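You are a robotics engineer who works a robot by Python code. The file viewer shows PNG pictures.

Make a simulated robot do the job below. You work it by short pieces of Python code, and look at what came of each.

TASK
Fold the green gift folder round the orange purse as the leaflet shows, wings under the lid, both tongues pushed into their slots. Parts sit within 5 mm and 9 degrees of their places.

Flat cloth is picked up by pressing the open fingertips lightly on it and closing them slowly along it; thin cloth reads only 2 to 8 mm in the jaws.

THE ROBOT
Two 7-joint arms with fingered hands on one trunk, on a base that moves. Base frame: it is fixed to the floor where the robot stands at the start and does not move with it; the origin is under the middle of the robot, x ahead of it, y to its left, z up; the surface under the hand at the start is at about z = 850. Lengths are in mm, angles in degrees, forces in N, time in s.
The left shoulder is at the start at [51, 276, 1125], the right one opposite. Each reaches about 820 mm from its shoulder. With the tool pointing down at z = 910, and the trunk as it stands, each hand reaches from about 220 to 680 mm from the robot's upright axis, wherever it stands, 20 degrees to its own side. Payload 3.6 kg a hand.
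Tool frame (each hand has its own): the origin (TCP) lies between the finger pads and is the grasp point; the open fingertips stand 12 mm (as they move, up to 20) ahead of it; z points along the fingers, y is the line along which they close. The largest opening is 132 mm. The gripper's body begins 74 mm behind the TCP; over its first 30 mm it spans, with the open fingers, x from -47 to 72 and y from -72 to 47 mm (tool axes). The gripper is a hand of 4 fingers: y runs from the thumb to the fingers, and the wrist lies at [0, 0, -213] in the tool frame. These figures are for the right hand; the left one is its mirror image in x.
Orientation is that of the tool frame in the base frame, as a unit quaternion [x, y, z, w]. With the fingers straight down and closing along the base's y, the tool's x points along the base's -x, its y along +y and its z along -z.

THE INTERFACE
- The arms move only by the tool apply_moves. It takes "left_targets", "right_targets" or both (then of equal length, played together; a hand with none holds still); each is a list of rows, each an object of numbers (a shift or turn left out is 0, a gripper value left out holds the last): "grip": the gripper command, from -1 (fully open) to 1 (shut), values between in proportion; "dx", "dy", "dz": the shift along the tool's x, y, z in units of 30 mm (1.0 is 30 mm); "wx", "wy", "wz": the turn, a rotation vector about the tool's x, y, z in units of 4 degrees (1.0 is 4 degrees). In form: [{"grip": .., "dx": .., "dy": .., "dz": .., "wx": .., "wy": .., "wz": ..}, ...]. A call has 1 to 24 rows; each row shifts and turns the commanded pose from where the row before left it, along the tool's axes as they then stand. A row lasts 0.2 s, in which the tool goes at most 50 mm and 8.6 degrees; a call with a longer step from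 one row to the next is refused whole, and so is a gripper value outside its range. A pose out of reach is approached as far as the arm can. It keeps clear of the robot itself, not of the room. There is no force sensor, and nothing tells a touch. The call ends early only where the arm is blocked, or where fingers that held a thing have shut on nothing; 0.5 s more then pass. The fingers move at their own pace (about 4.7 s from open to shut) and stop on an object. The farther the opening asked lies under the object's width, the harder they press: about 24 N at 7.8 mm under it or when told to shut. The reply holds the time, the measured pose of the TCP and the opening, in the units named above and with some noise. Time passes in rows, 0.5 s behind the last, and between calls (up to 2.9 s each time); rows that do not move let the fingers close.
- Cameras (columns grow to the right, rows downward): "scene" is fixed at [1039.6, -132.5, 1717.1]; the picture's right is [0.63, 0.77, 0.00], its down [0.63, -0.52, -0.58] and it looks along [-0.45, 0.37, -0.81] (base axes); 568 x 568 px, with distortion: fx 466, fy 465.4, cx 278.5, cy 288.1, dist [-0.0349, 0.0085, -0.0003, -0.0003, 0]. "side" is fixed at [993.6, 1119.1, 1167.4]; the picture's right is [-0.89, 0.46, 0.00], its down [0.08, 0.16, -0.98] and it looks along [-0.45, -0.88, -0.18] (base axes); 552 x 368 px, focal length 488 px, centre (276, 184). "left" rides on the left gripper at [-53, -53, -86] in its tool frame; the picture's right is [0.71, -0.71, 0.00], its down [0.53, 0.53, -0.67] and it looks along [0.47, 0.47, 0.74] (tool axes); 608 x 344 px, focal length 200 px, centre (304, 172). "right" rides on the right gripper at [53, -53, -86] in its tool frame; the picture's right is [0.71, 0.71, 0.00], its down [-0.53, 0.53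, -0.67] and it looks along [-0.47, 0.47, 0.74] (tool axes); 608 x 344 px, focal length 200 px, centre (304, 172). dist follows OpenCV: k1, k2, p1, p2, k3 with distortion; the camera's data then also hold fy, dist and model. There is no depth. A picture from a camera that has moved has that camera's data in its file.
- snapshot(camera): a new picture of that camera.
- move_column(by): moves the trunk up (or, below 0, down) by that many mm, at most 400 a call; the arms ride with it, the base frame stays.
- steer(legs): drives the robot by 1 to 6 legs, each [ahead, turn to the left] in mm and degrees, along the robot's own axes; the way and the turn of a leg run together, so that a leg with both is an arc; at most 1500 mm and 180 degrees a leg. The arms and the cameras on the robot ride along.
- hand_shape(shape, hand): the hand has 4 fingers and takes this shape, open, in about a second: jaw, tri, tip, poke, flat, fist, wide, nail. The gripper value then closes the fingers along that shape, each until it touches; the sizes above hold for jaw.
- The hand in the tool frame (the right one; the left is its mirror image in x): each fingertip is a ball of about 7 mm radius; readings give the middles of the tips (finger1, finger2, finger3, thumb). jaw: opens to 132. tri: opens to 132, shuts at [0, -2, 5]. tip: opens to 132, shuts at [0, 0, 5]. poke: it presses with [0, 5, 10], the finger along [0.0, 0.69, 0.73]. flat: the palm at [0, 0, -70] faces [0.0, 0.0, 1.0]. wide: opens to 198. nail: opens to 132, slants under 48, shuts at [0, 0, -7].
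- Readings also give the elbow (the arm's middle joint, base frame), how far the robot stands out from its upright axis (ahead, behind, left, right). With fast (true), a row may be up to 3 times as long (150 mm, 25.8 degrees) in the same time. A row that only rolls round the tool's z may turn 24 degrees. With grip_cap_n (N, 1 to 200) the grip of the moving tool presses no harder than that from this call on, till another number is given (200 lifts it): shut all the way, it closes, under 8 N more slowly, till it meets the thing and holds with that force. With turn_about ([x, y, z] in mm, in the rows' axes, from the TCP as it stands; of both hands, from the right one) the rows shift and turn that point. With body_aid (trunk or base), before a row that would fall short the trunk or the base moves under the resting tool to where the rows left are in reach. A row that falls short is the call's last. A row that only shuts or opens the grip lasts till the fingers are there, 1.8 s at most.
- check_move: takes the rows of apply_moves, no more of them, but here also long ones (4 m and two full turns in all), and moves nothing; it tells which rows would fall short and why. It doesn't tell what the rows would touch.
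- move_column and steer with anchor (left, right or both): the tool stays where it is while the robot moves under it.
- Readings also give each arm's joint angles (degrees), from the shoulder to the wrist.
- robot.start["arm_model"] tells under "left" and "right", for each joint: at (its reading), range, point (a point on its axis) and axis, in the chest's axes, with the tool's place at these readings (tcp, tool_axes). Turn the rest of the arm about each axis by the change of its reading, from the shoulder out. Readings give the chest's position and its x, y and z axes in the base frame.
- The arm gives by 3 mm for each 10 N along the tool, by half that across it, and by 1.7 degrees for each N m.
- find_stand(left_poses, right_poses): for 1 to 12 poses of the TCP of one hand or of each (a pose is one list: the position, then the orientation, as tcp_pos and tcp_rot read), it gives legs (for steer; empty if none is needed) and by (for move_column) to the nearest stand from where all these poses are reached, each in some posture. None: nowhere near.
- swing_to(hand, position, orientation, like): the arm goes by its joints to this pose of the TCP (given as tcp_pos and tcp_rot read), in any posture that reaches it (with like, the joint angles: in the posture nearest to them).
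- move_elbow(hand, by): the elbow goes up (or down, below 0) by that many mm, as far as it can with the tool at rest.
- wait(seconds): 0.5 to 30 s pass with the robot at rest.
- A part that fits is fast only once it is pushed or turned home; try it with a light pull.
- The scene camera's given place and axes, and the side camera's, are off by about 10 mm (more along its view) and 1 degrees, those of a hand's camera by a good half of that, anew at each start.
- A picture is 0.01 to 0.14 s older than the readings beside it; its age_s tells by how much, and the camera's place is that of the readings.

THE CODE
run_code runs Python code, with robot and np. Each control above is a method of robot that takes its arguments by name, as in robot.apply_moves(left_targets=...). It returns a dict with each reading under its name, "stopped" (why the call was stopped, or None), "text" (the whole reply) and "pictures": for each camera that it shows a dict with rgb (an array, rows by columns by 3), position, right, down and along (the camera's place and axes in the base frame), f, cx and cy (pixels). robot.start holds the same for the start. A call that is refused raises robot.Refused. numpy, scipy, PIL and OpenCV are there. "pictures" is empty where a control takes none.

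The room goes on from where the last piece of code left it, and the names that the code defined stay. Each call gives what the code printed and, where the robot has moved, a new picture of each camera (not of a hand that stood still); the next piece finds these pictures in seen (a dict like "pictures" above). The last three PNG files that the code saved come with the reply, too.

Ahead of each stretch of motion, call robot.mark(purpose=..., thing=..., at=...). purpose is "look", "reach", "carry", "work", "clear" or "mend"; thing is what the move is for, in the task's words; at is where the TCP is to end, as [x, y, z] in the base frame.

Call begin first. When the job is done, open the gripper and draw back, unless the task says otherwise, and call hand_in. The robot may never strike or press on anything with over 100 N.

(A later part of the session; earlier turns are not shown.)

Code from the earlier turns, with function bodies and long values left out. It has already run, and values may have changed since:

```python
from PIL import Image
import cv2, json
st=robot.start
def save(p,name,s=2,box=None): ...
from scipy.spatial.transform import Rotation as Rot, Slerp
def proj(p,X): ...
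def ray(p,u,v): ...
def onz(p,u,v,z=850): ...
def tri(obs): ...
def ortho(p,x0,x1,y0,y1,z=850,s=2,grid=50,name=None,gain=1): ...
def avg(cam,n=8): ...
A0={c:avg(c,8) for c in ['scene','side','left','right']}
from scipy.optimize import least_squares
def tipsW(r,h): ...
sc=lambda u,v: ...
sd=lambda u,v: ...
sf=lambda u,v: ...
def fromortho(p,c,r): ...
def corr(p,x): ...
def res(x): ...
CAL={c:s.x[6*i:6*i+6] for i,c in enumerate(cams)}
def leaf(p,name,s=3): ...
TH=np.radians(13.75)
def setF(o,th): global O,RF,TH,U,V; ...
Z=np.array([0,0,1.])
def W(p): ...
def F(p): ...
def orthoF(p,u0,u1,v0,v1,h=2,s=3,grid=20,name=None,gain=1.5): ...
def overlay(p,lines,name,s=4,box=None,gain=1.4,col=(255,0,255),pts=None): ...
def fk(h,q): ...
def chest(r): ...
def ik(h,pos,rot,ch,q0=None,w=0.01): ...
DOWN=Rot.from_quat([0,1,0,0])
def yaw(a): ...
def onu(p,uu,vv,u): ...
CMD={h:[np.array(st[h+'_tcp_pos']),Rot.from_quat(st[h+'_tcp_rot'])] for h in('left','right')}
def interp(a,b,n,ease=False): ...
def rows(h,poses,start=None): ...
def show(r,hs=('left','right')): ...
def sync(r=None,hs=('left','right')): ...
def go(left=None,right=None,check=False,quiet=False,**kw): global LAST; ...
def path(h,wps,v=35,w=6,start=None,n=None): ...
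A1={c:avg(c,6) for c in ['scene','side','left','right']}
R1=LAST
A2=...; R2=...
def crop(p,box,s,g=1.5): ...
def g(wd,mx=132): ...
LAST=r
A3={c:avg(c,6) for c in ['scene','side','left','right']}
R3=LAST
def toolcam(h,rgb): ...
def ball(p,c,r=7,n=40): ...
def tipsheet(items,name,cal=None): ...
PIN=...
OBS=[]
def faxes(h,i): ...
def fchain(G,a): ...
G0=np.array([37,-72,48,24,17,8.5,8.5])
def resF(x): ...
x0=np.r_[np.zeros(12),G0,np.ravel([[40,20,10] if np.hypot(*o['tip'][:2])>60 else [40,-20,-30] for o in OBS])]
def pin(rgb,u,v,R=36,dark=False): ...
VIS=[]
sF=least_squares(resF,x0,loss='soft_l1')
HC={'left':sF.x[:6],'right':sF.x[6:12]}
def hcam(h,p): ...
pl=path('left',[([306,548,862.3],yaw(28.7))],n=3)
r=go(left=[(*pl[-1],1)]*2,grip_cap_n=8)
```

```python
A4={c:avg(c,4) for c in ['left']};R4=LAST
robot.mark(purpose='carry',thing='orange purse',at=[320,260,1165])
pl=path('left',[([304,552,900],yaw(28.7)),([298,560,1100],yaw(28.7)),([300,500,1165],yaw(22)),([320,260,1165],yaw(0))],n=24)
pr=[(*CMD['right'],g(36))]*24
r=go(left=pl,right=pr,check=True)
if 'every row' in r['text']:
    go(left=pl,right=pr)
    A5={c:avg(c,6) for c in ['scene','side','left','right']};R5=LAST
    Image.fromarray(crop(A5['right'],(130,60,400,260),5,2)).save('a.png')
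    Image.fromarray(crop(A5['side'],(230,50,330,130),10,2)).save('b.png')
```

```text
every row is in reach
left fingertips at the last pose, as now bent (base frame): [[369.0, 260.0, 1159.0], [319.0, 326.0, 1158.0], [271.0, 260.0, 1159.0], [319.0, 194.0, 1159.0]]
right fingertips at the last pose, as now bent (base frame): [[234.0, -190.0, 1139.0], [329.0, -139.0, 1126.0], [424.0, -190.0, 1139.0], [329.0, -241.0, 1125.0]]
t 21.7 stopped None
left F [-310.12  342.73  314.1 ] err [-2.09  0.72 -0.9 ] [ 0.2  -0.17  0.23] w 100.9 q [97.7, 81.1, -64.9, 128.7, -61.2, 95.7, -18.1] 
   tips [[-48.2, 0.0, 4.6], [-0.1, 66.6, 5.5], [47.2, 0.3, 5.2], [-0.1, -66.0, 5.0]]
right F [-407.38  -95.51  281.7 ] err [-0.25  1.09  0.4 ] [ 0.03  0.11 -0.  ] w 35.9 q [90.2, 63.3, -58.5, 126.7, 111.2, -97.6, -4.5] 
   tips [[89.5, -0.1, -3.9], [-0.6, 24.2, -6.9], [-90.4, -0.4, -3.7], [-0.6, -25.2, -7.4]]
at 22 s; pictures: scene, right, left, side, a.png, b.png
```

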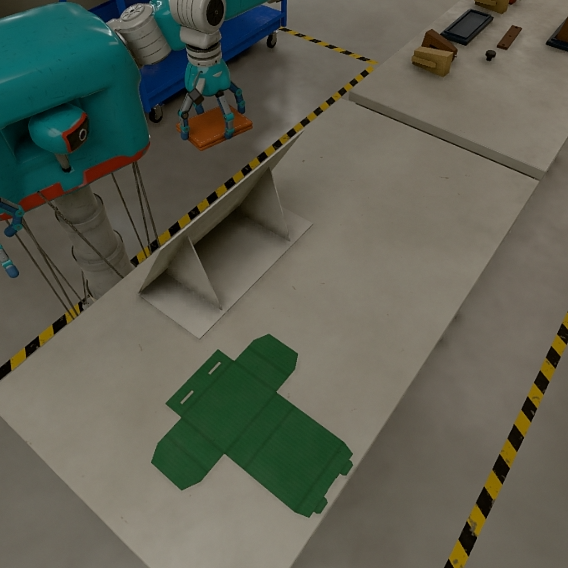

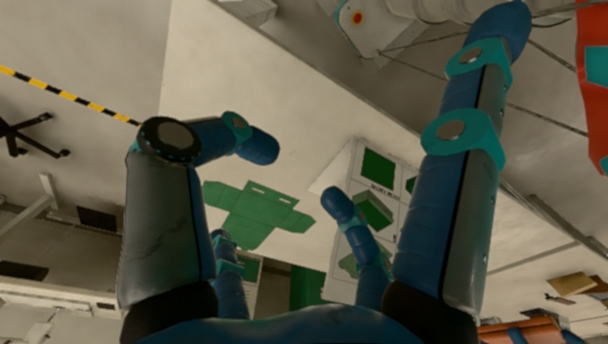

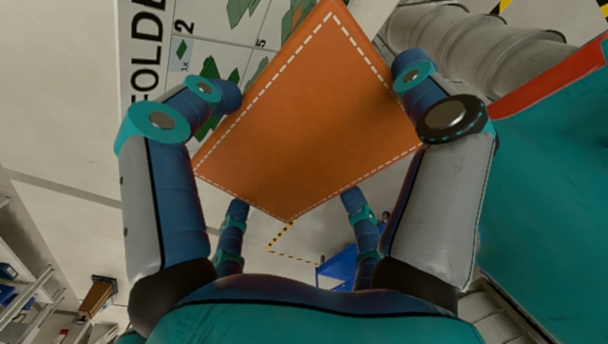

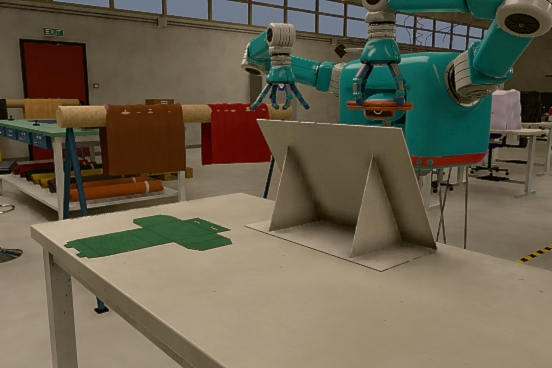

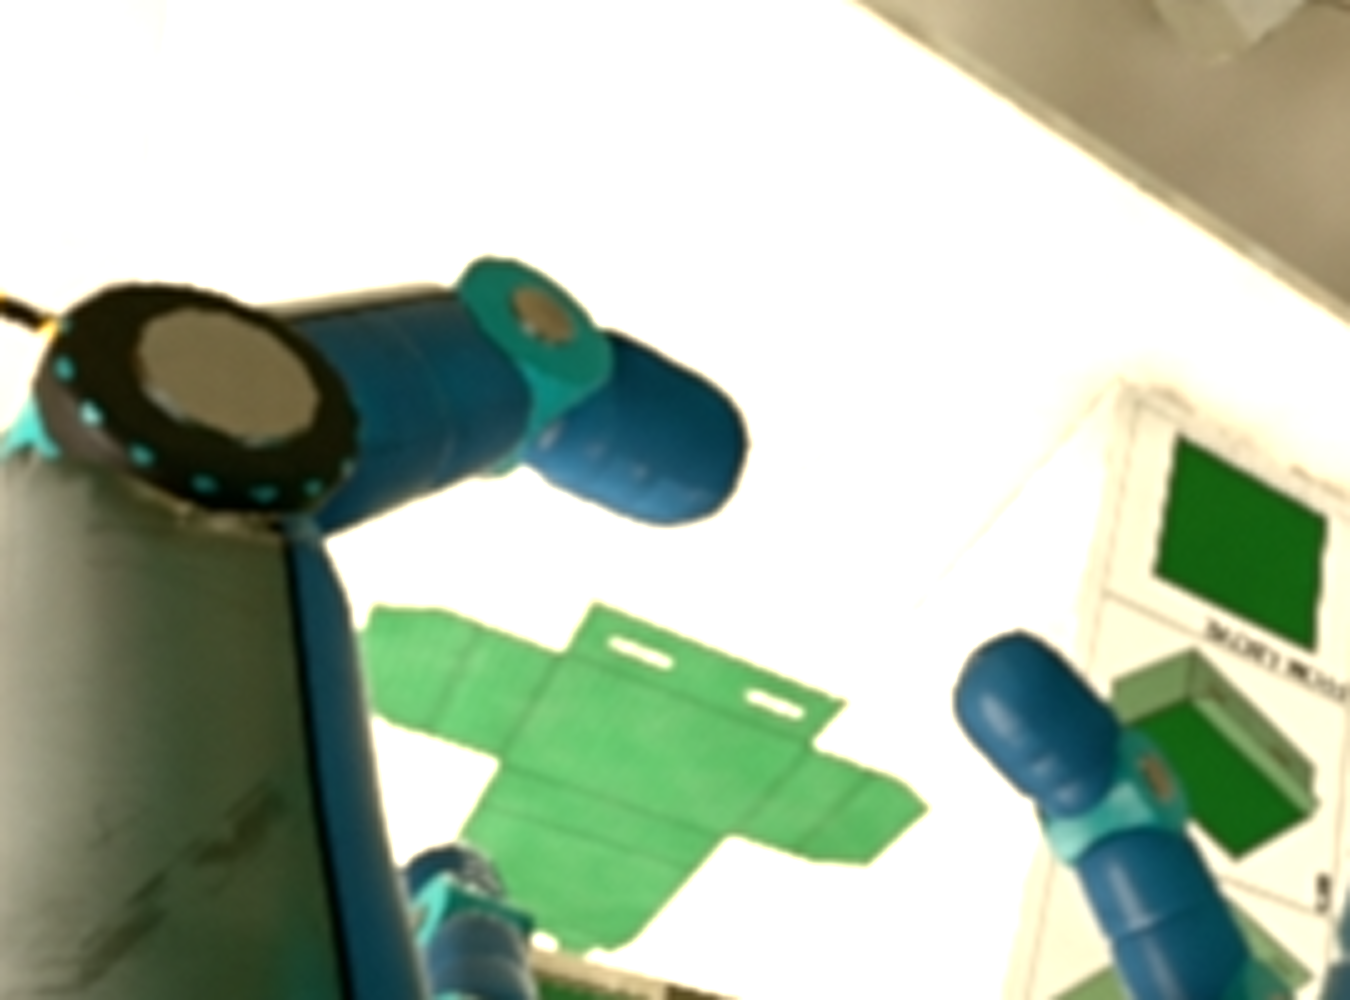

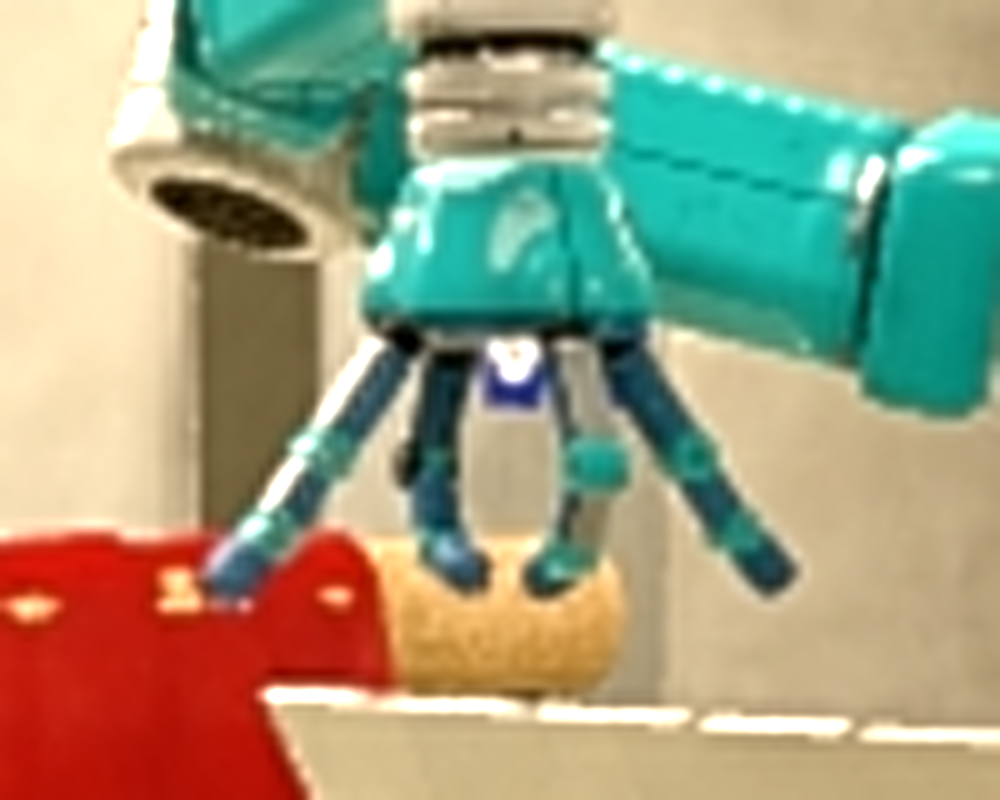

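```python
def base(r=None):
    x,y,h=(r or LAST)['robot x, y, heading'];return np.r_[F([x,y,850])[:2],h-np.degrees(TH)]
b=base();print(b,LAST['stands out'],LAST['left_elbow'],LAST['right_elbow'])
robot.mark(purpose='carry',thing='orange purse',at=list(map(float,W([0,0,14]))))
r=robot.steer(legs=[[0,-90-b[2]],[b[1]+580,0],[314.2,90]]);LAST=r;sync();show(r);print(base())
A6={c:avg(c,4) for c in ['side','left','right']};R6=LAST
p=hcam('right',A6['right'])
overlay(p,[W([[-390,-288,-850],[258,-288,-850],[258,-288,0],[-390,-288,0],[-390,-288,-850]])],'a.png',2.5,gain=1.8);
```

```text
[-680.05  165.07  -13.85] [428.0, 250.0, 587.0, 535.0] [202.8, 521.0, 1338.5] [275.7, -471.0, 1299.1]
t 33.6 stopped None
left F [-167.69 -564.11  314.7 ] err [0. 0. 0.] [0. 0. 0.] w 100.6 q [99.4, 81.7, -67.0, 128.6, -60.9, 94.9, -18.9] 
   tips [[-48.2, 0.0, 4.6], [0.6, 65.5, 5.9], [47.2, 0.3, 5.2], [-0.1, -66.0, 5.0]]
right F [ -151.03 -1013.96   280.8 ] err [0. 0. 0.] [0. 0. 0.] w 35.9 q [90.2, 63.1, -58.4, 126.6, 111.2, -97.7, -4.4] 
   tips [[89.5, -0.1, -3.9], [-0.6, 24.2, -6.9], [-90.4, -0.4, -3.7], [-0.6, -25.2, -7.4]]
[-478.69 -831.66    0.65]
at 34 s; pictures: scene, right, left, side, a.png
```

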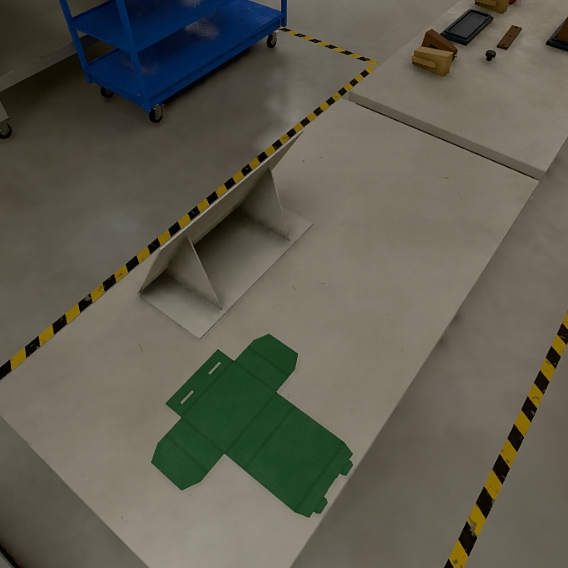

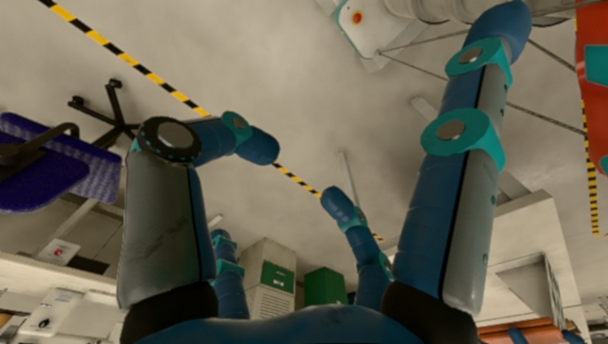

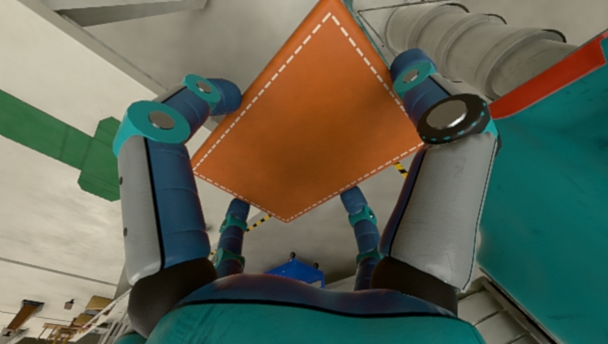

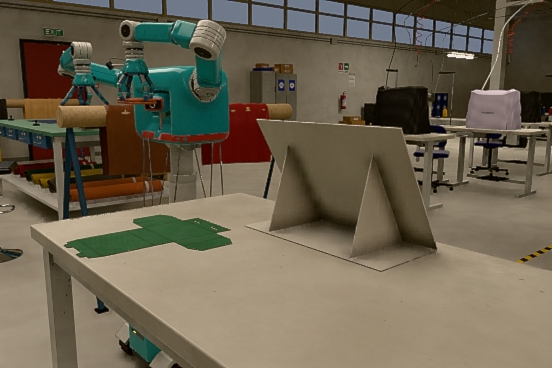

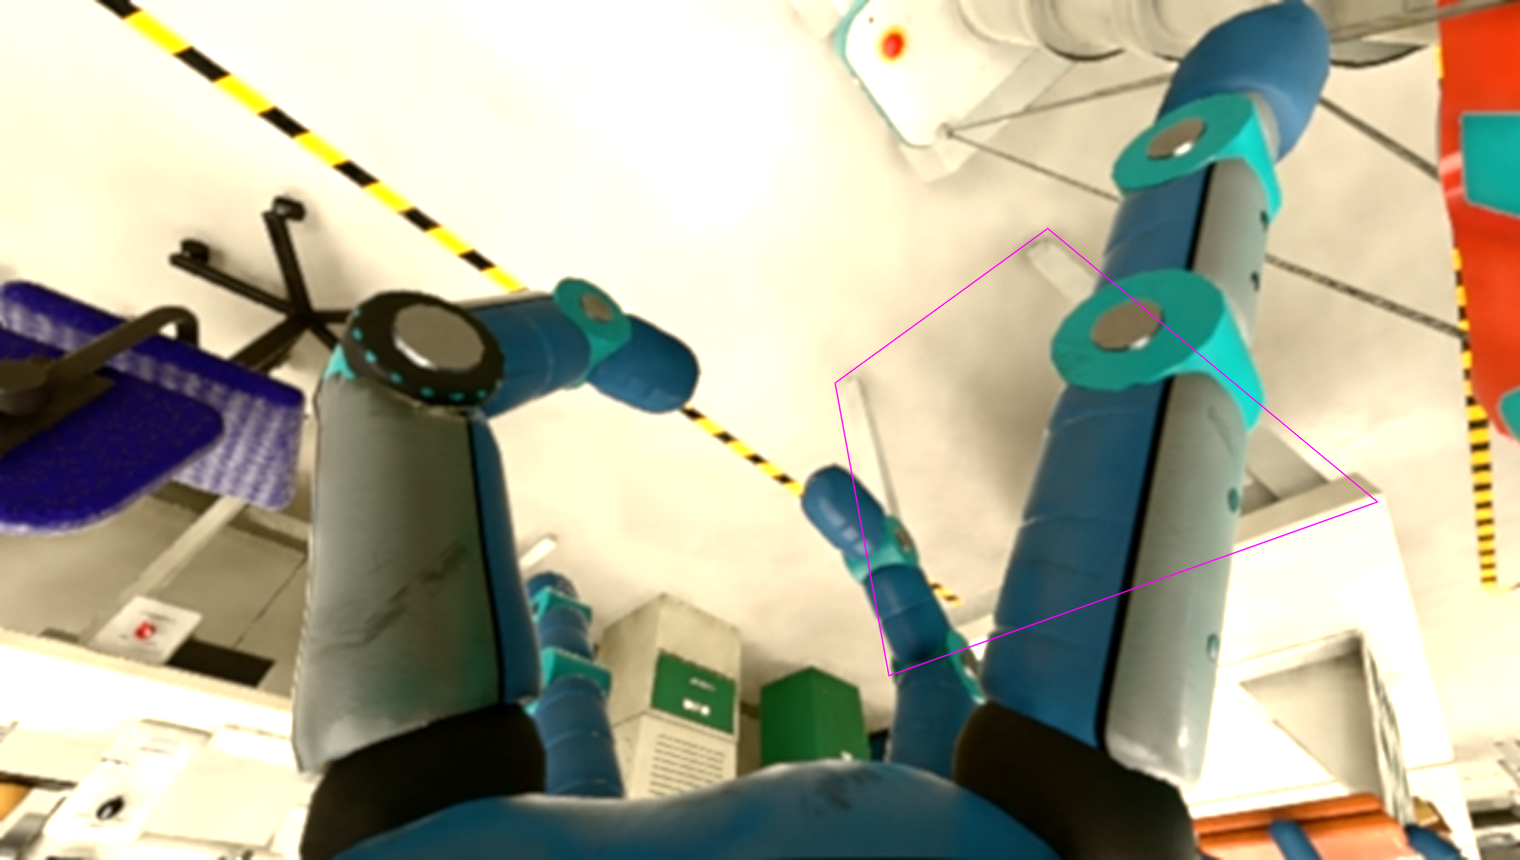

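```python
p=hcam('right',A6['right'])
a=orthoF(p,-550,400,-1150,-100,h=-850,s=1,grid=50,gain=1.2,name='a.png')
Image.fromarray(np.hstack([crop(A6['right'],(310,0,450,190),5,1.3),crop(A6['side'],(95,178,235,368),5,1.5)])).save('b.png')
X,e=tri([(hcam('right',A1['right']),220+607/4,(676-440)/4),(hcam('right',A2['right']),220+487/4,(938-880)/4),(hcam('right',A0['right']),220+630/4,253/4)]);print(X,e)
X,e=tri([(hcam('right',A2['right']),220+458/4,(978-880)/4),(hcam('right',A0['right']),220+592/4,275/4)]);print(X,e)
```

```text
[204.95 211.5  134.64] [0.7, 1.4, 2.0]
[247.76 214.34  95.92] [1.0, 1.0]
at 34 s; pictures: a.png, b.png
```

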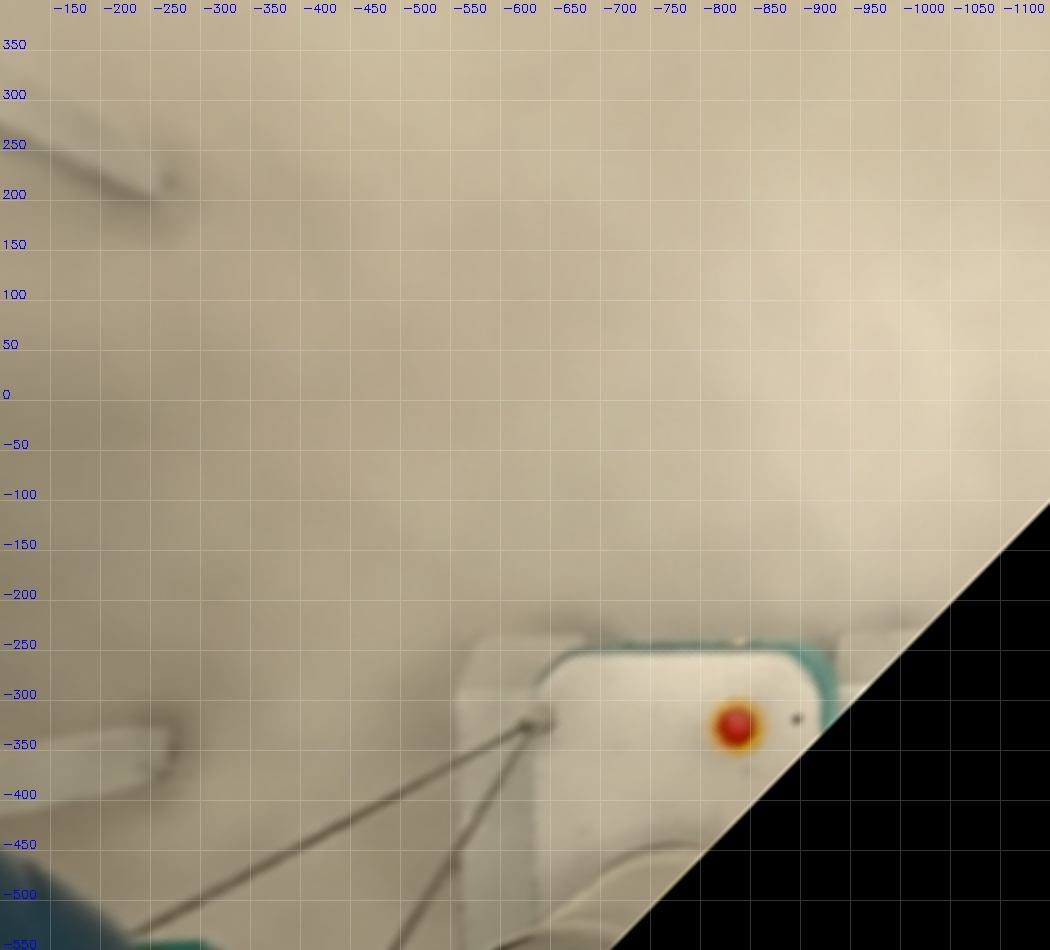

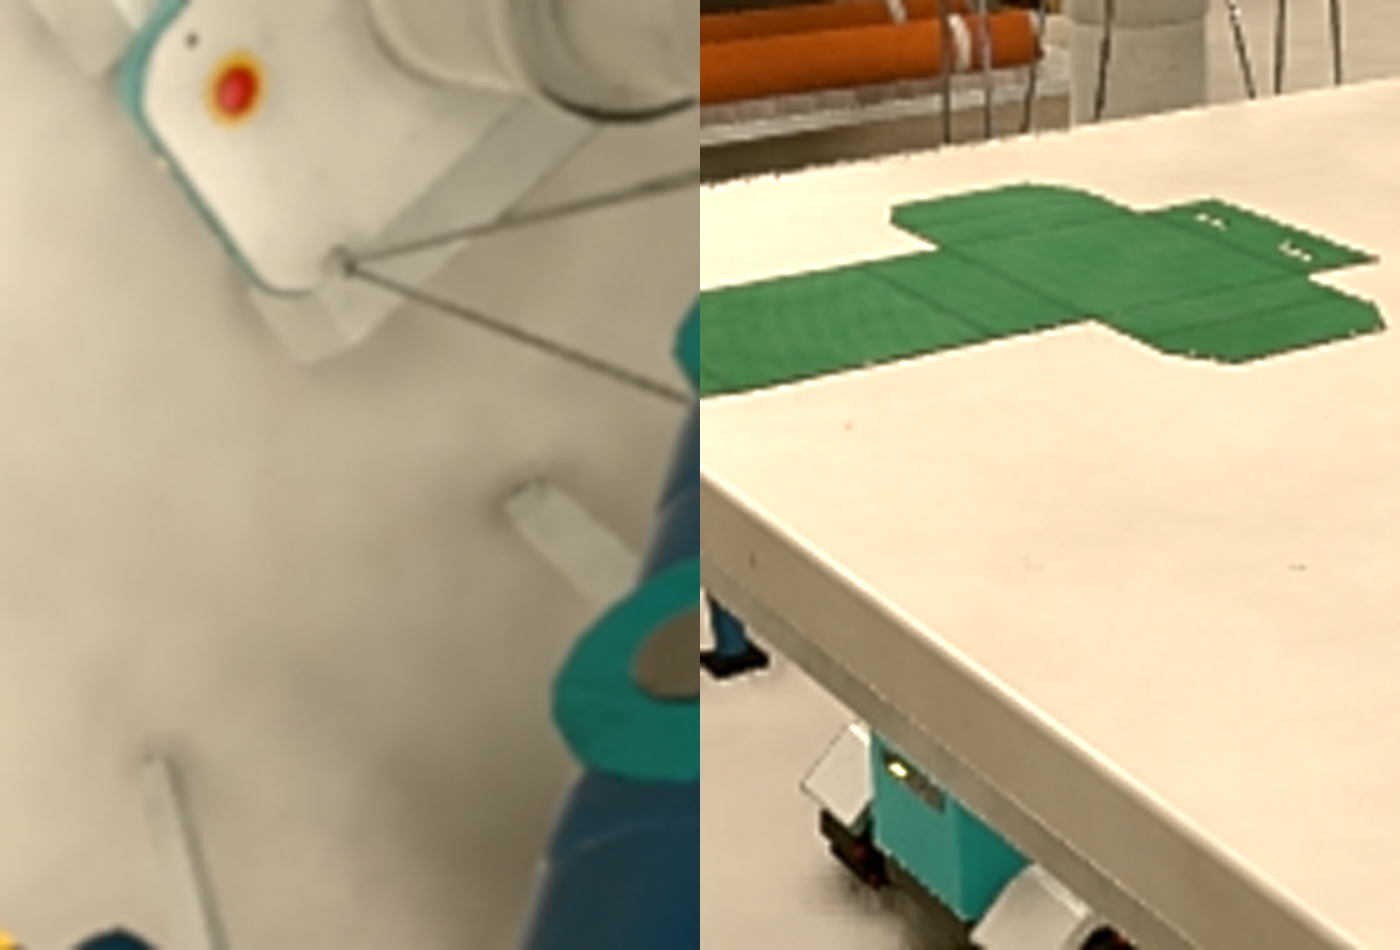

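```python
robot.mark(purpose='carry',thing='orange purse',at=list(map(float,W([0,0,14]))))
r=robot.steer(legs=[[280,0],[262*np.radians(89.35),89.35]]);LAST=r;sync();show(r);print(base())
A7={c:avg(c,6) for c in ['scene','side','left','right']};R7=LAST
Image.fromarray(np.hstack([orthoF(p,-150,300,-320,200,h=0,s=1.5,grid=50) for p in(hcam('right',A7['right']),corr(A7['scene'],CAL['scene']))])).save('a.png')
```

```text
t 40.1 stopped None
left F [-160.99 -245.16  312.9 ] err [0. 0. 0.] [0. 0. 0.] w 100.8 q [99.2, 82.1, -66.9, 128.8, -60.8, 94.9, -19.2] 
   tips [[-48.2, 0.0, 4.6], [0.6, 65.5, 5.9], [47.2, 0.3, 5.2], [-0.1, -66.0, 5.0]]
right F [ 290.46 -231.68  281.6 ] err [0. 0. 0.] [0. 0. 0.] w 35.9 q [90.3, 62.8, -58.5, 126.5, 111.3, -97.7, -4.1] 
   tips [[89.5, -0.1, -3.9], [-0.6, 24.2, -6.9], [-90.4, -0.4, -3.7], [-0.6, -25.2, -7.4]]
[ 107.9  -561.23   90.55]
at 40 s; pictures: scene, right, left, side, a.png
```

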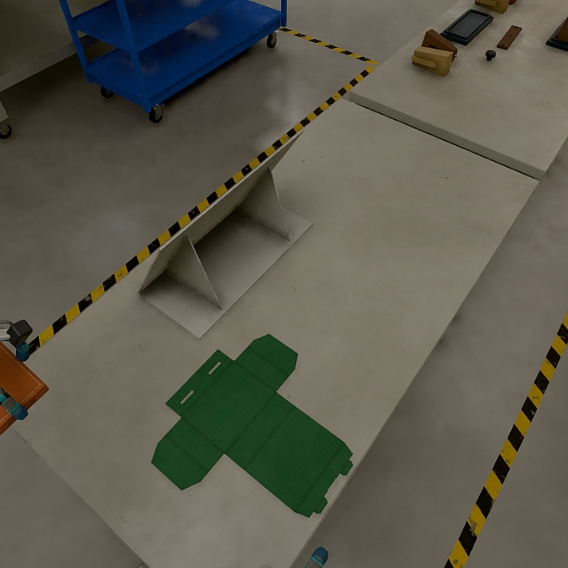

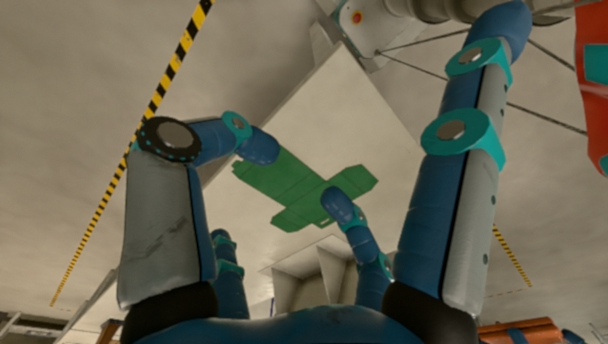

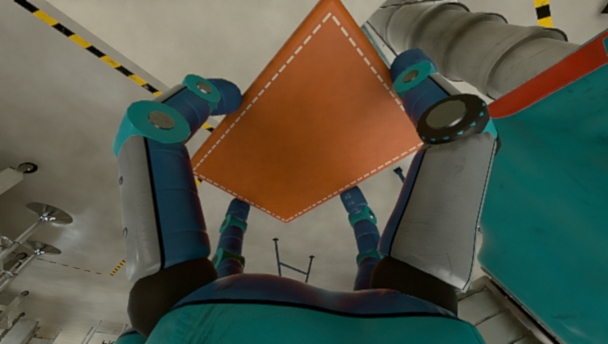

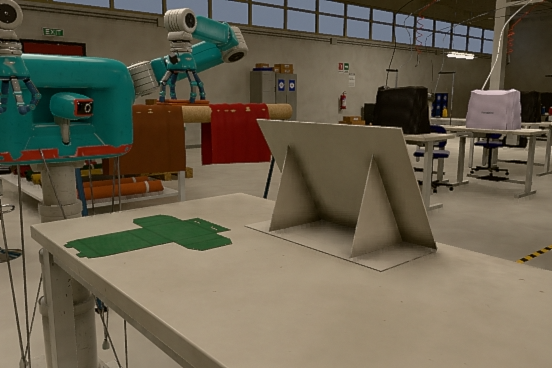

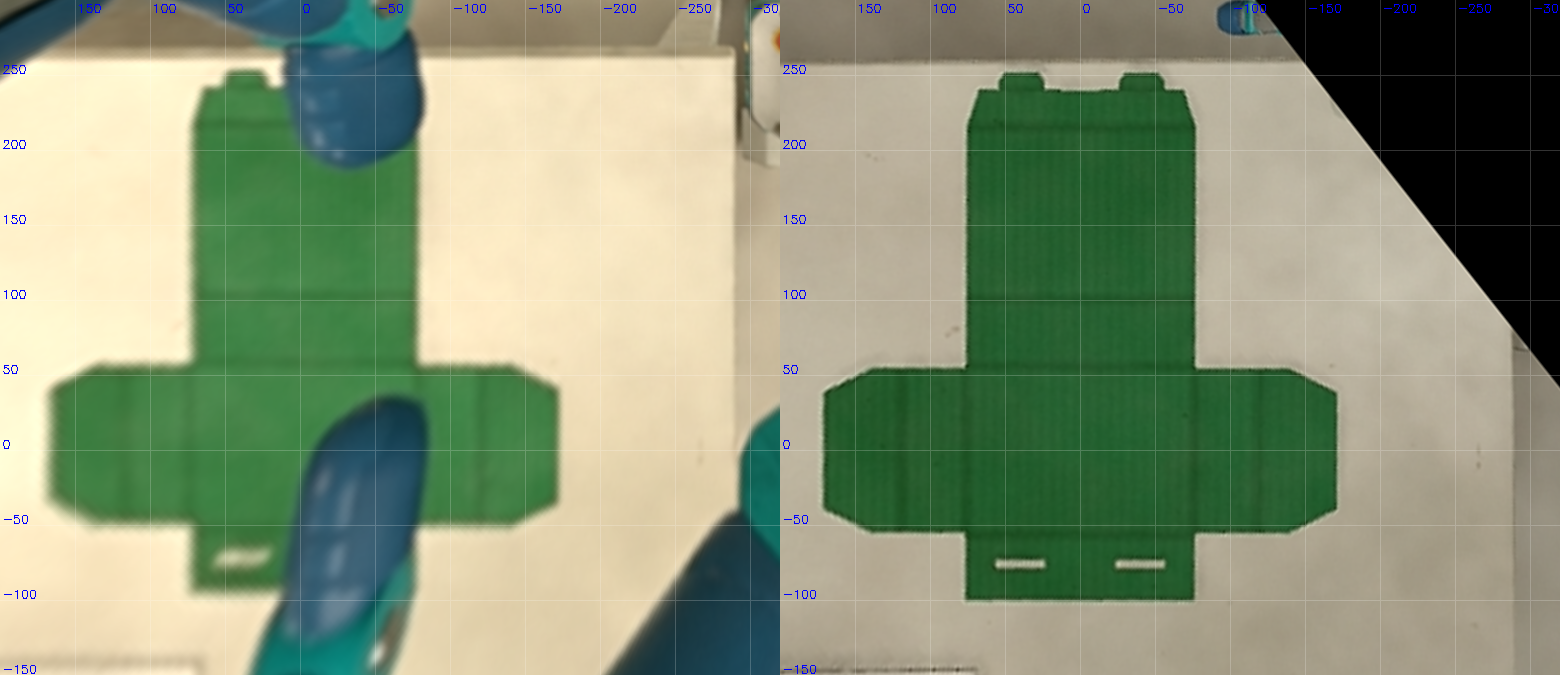

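```python
def Y(a,tu=0,tv=0):
    # yaw in the folder frame; tu/tv: wrist leans toward +u/+v
    return RF*Rot.from_rotvec(np.radians([-tv,tu,0]))*Rot.from_euler('z',a,degrees=True)*DOWN
def mark(pu,th,at): robot.mark(purpose=pu,thing=th,at=list(map(float,at)))
mark('reach','green gift folder',W([165,0,13]))
r=robot.hand_shape(shape='jaw',hand='right');LAST=r
pr=[(p,R,g(56)) for p,R in path('right',[(W([175,-30,120]),Y(90)),(W([165,0,45]),Y(90))],n=18)]
pl=path('left',[(W([-20,-150,130]),Y(180))],n=18)
r=go(left=pl,right=pr,check=True)
if 'every row' in r['text']:
    go(left=pl,right=pr)
    A8={c:avg(c,6) for c in ['scene','side','left','right']};R8=LAST
    Image.fromarray(np.hstack([orthoF(hcam(h,A8[h]),-120,280,-200,200,h=0,s=2,grid=20) for h in('left','right')])).save('a.png')
```

```text
every row is in reach
left fingertips at the last pose, as now bent (base frame): [[669.0, -162.0, 975.0], [733.0, -214.0, 974.0], [763.0, -139.0, 975.0], [701.0, -86.0, 975.0]]
right fingertips at the last pose, as now bent (base frame): [[877.0, -32.0, 890.0], [791.0, 22.0, 890.0], [842.0, 110.0, 891.0], [929.0, 56.0, 890.0]]
t 45.3 stopped None
left F [ -19.84 -151.32  130.2 ] err [ 0.16 -1.32  0.2 ] [-0.2   0.25  0.14] w 100.6 q [91.0, 45.5, -86.9, 108.0, -85.7, 76.2, 79.3] 
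   tips [[-48.2, 0.0, 4.6], [0.6, 65.5, 5.9], [47.2, 0.3, 5.2], [-0.1, -66.0, 5.0]]
right F [162.32  -1.83  43.8 ] err [-2.68 -1.83 -1.2 ] [ 0.07 -0.09  0.38] w 55.3 q [80.2, 15.3, -76.6, 48.8, 84.1, -80.2, -41.3] 
   tips [[34.0, 0.1, 4.2], [0.4, 33.6, 5.1], [-33.5, 0.3, 4.3], [-0.6, -35.6, 4.8]]
at 45 s; pictures: scene, right, left, side, a.png
```

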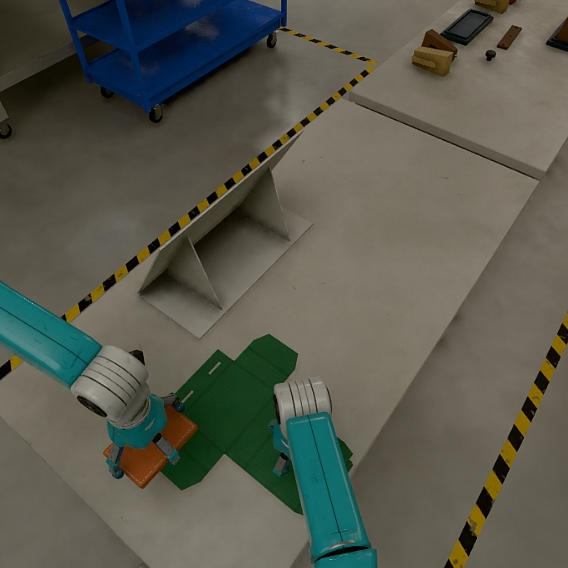

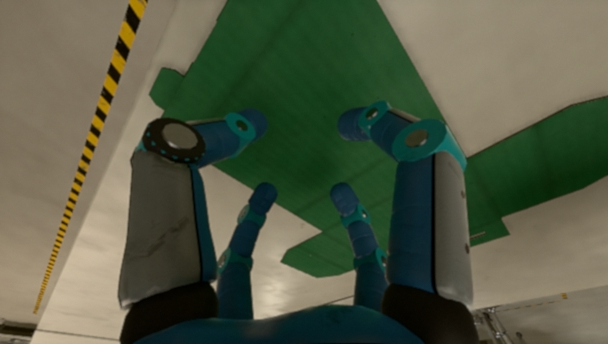

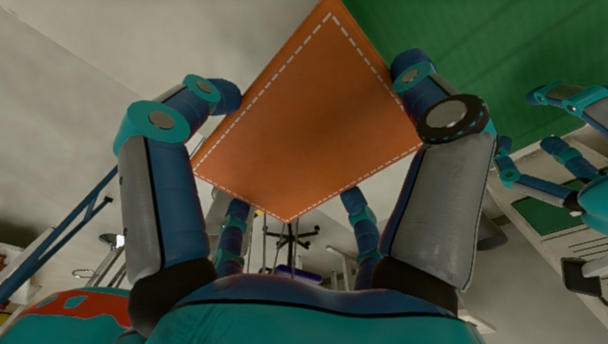

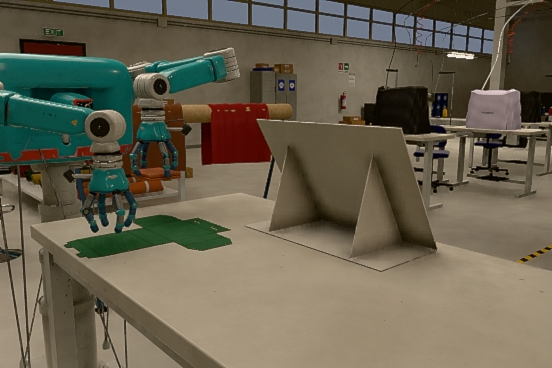

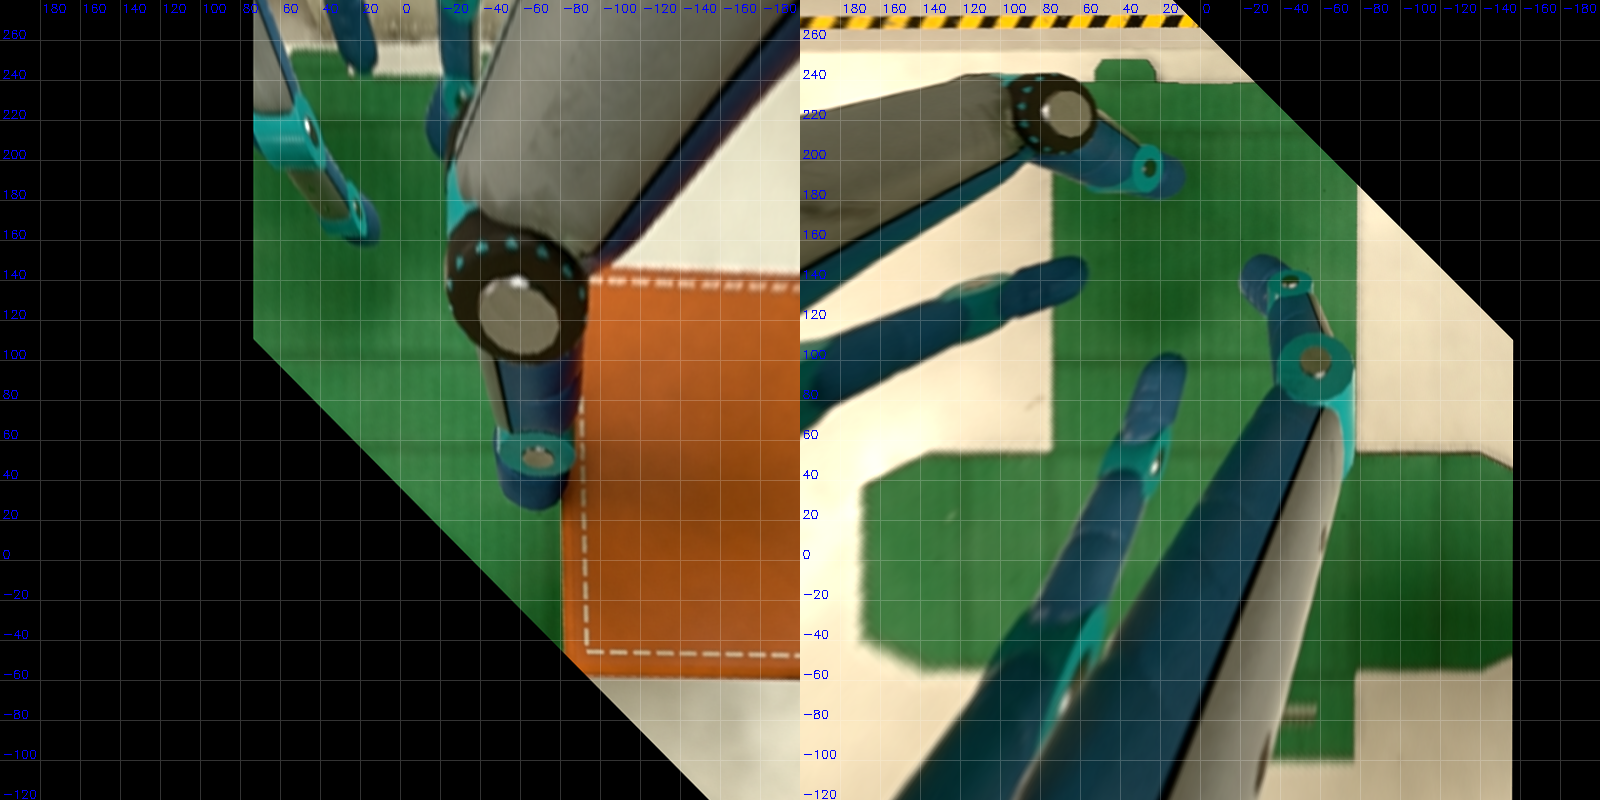

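```python
def tcp_from_cam(h,p):
    n=toolcam(h,None);Mn=np.array([n['right'],n['down'],n['along']]).T;Mw=np.array([p['right'],p['down'],p['along']]).T
    R=Rot.from_matrix(Mw@Mn.T);return p['position']-R.apply(n['position']),R
for h in CMD: print(h,F(tcp_from_cam(h,A8[h])[0]),F(tcp_from_cam(h,A7[h])[0]))
CMD['right'][0]=CMD['right'][0]+RF.apply([-1.5,-1,-.7])
mark('reach','green gift folder',W([165,0,11]))
r=go(right=[(W([164,0,z]),Y(90)) for z in (34,22,15,12.5,10.8)])
print(r['pictures'].keys())
p=avg('right',3);print(F(tcp_from_cam('right',p)[0]))
orthoF(hcam('right',p),-120,280,-200,200,h=0,s=2,grid=20,name='a.png');A9={'right':p};R9=LAST
```

```text
left [ -20.63 -152.48  130.47] [-160.15 -246.06  313.64]
right [161.92  -2.59  43.6 ] [ 290.6  -233.22  280.23]
t 46.8 stopped None
right F [163.2    0.52  14.5 ] err [-0.8   0.52  3.7 ] [ 0.23 -0.11  0.38] w 55.8 q [77.9, 12.5, -76.9, 43.6, 82.7, -77.6, -44.1] 
   tips [[34.0, 0.1, 4.2], [0.4, 33.6, 5.1], [-33.5, 0.3, 4.3], [-0.6, -35.6, 4.8]]
dict_keys([])
[164.41   0.46  14.25]
at 47 s; pictures: scene, right, side, a.png
```

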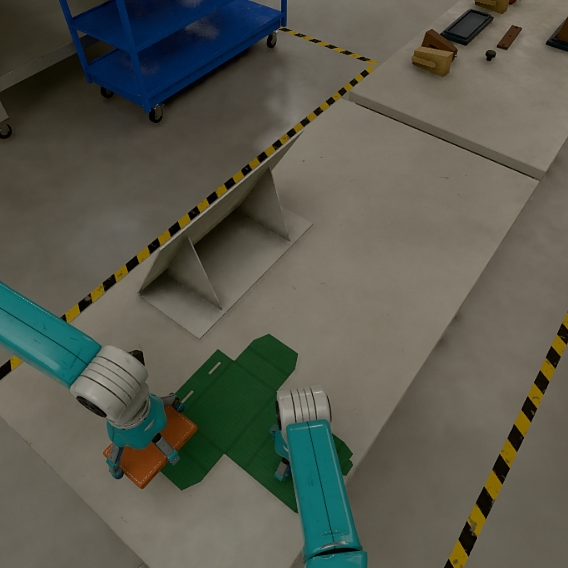

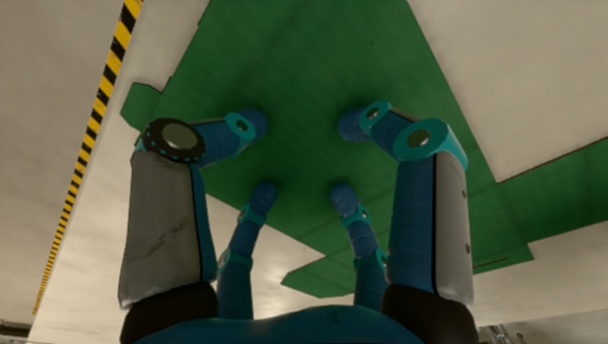

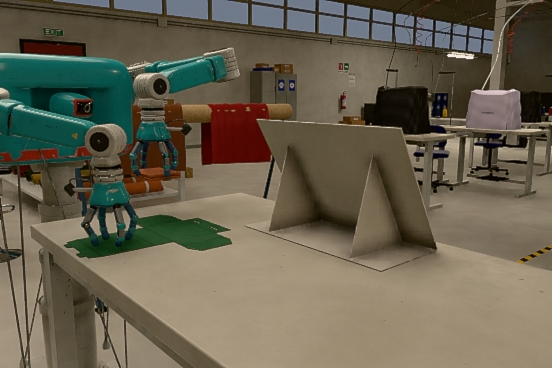

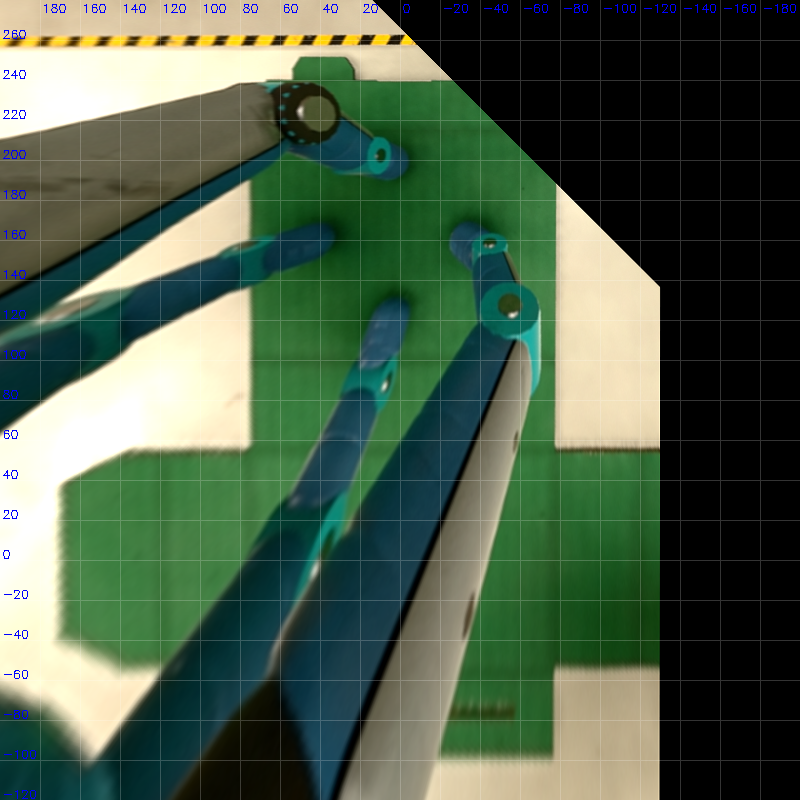

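```python
mark('carry','green gift folder',W([184,-155,12.5]))
pr=path('right',[(W([165,-6,12.3]),Y(90)),(W([184,-155,12.3]),Y(90))],n=14)
r=go(right=pr[:4])
p=avg('right',2)
gm=lambda im:(im[...,1]>1.45*im[...,0])&(im[...,1]>1.25*im[...,2])
d=(gm(p['rgb'])^gm(A9['right']['rgb'])).sum();print('changed px',d)
if d<4000:
    go(right=pr[4:])
A10={c:avg(c,6) for c in ['scene','side','left','right']};R10=LAST
def cams(A): return {c:(hcam(c,p) if c in HC else corr(p,CAL[c])) for c,p in A.items()}
C=cams(A10)
Image.fromarray(np.hstack([orthoF(C[h],-100,300,-350,50,h=1.5,s=2,grid=20) for h in('scene','right')])).save('a.png')
```

```text
t 48.1 stopped None
right F [168.84 -34.93  15.4 ] err [-0.94  3.13  3.1 ] [0.25 0.05 0.22] w 55.2 q [76.4, 20.2, -79.2, 62.5, 81.7, -77.2, -32.8] 
   tips [[34.0, 0.1, 4.2], [0.1, 34.8, 5.9], [-35.4, 0.5, 5.3], [-0.6, -35.6, 4.8]]
changed px 5954
at 48 s; pictures: scene, right, side, a.png
```

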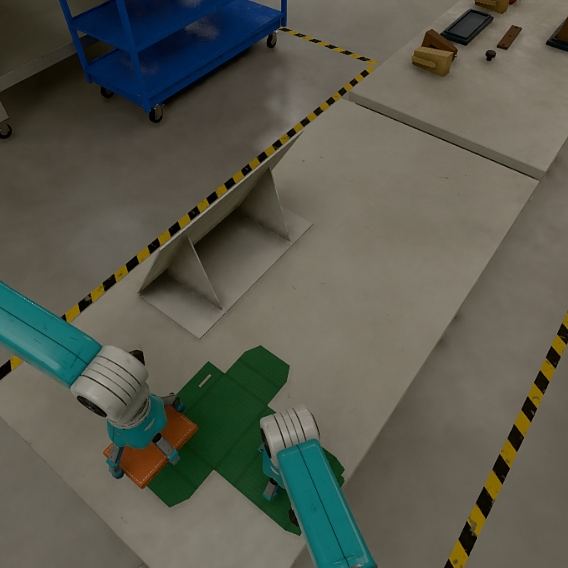

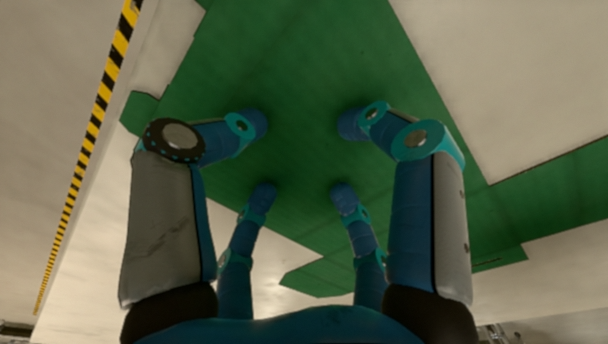

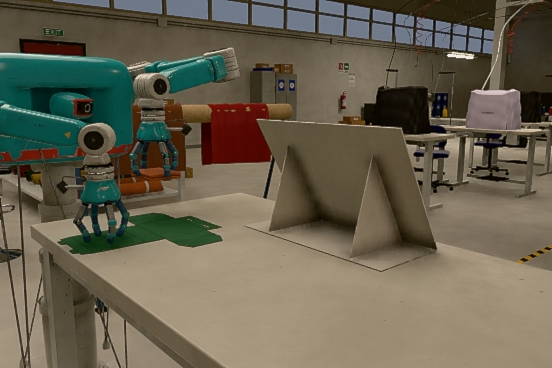

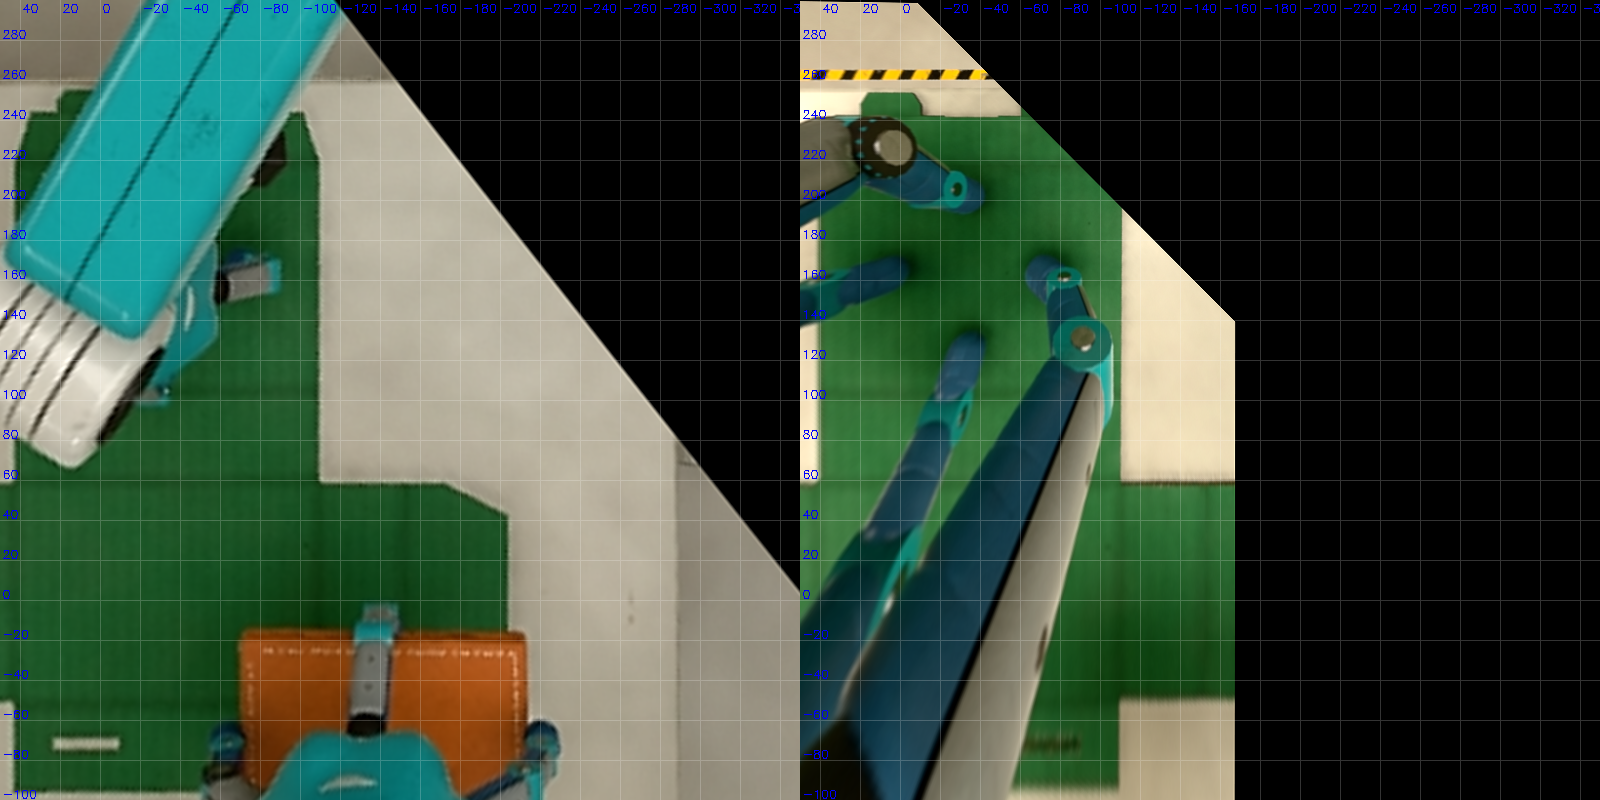

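```python
pl=path('left',[(W([19,-152,55]),Y(180))],n=10)
go(right=pr[4:],left=pl)
A11={c:avg(c,6) for c in ['scene','side','left','right']};R11=LAST
C=cams(A11)
for h in CMD: print(h,F(tcp_from_cam(h,A11[h])[0]))
Image.fromarray(np.hstack([orthoF(C[h],-100,300,-350,50,h=1.5,s=2,grid=20) for h in('scene','right')])).save('a.png')
orthoF(C['left'],-100,300,-350,50,h=1.5,s=2,grid=20,name='b.png');
```

```text
t 50.6 stopped None
left F [  17.33 -152.59   55.6 ] err [-1.67 -0.59  0.6 ] [-0.2   0.25 -0.08] w 100.4 q [86.0, 35.0, -91.9, 100.8, -92.9, 70.6, 82.6] 
   tips [[-48.2, 0.0, 4.6], [0.6, 65.5, 5.9], [47.2, 0.3, 5.2], [-0.1, -66.0, 5.0]]
right F [ 184.08 -153.97   14.4 ] err [0.08 1.03 2.1 ] [ 0.07 -0.09  0.22] w 55.3 q [72.5, 32.0, -82.2, 98.2, 75.2, -78.3, -8.4] 
   tips [[32.6, 0.3, 5.0], [-0.2, 34.9, 5.3], [-35.2, 0.7, 4.9], [-0.6, -35.6, 4.8]]
left [  18.21 -153.21   55.31]
right [ 183.41 -153.83   16.26]
at 51 s; pictures: scene, right, left, side, a.png, b.png
```

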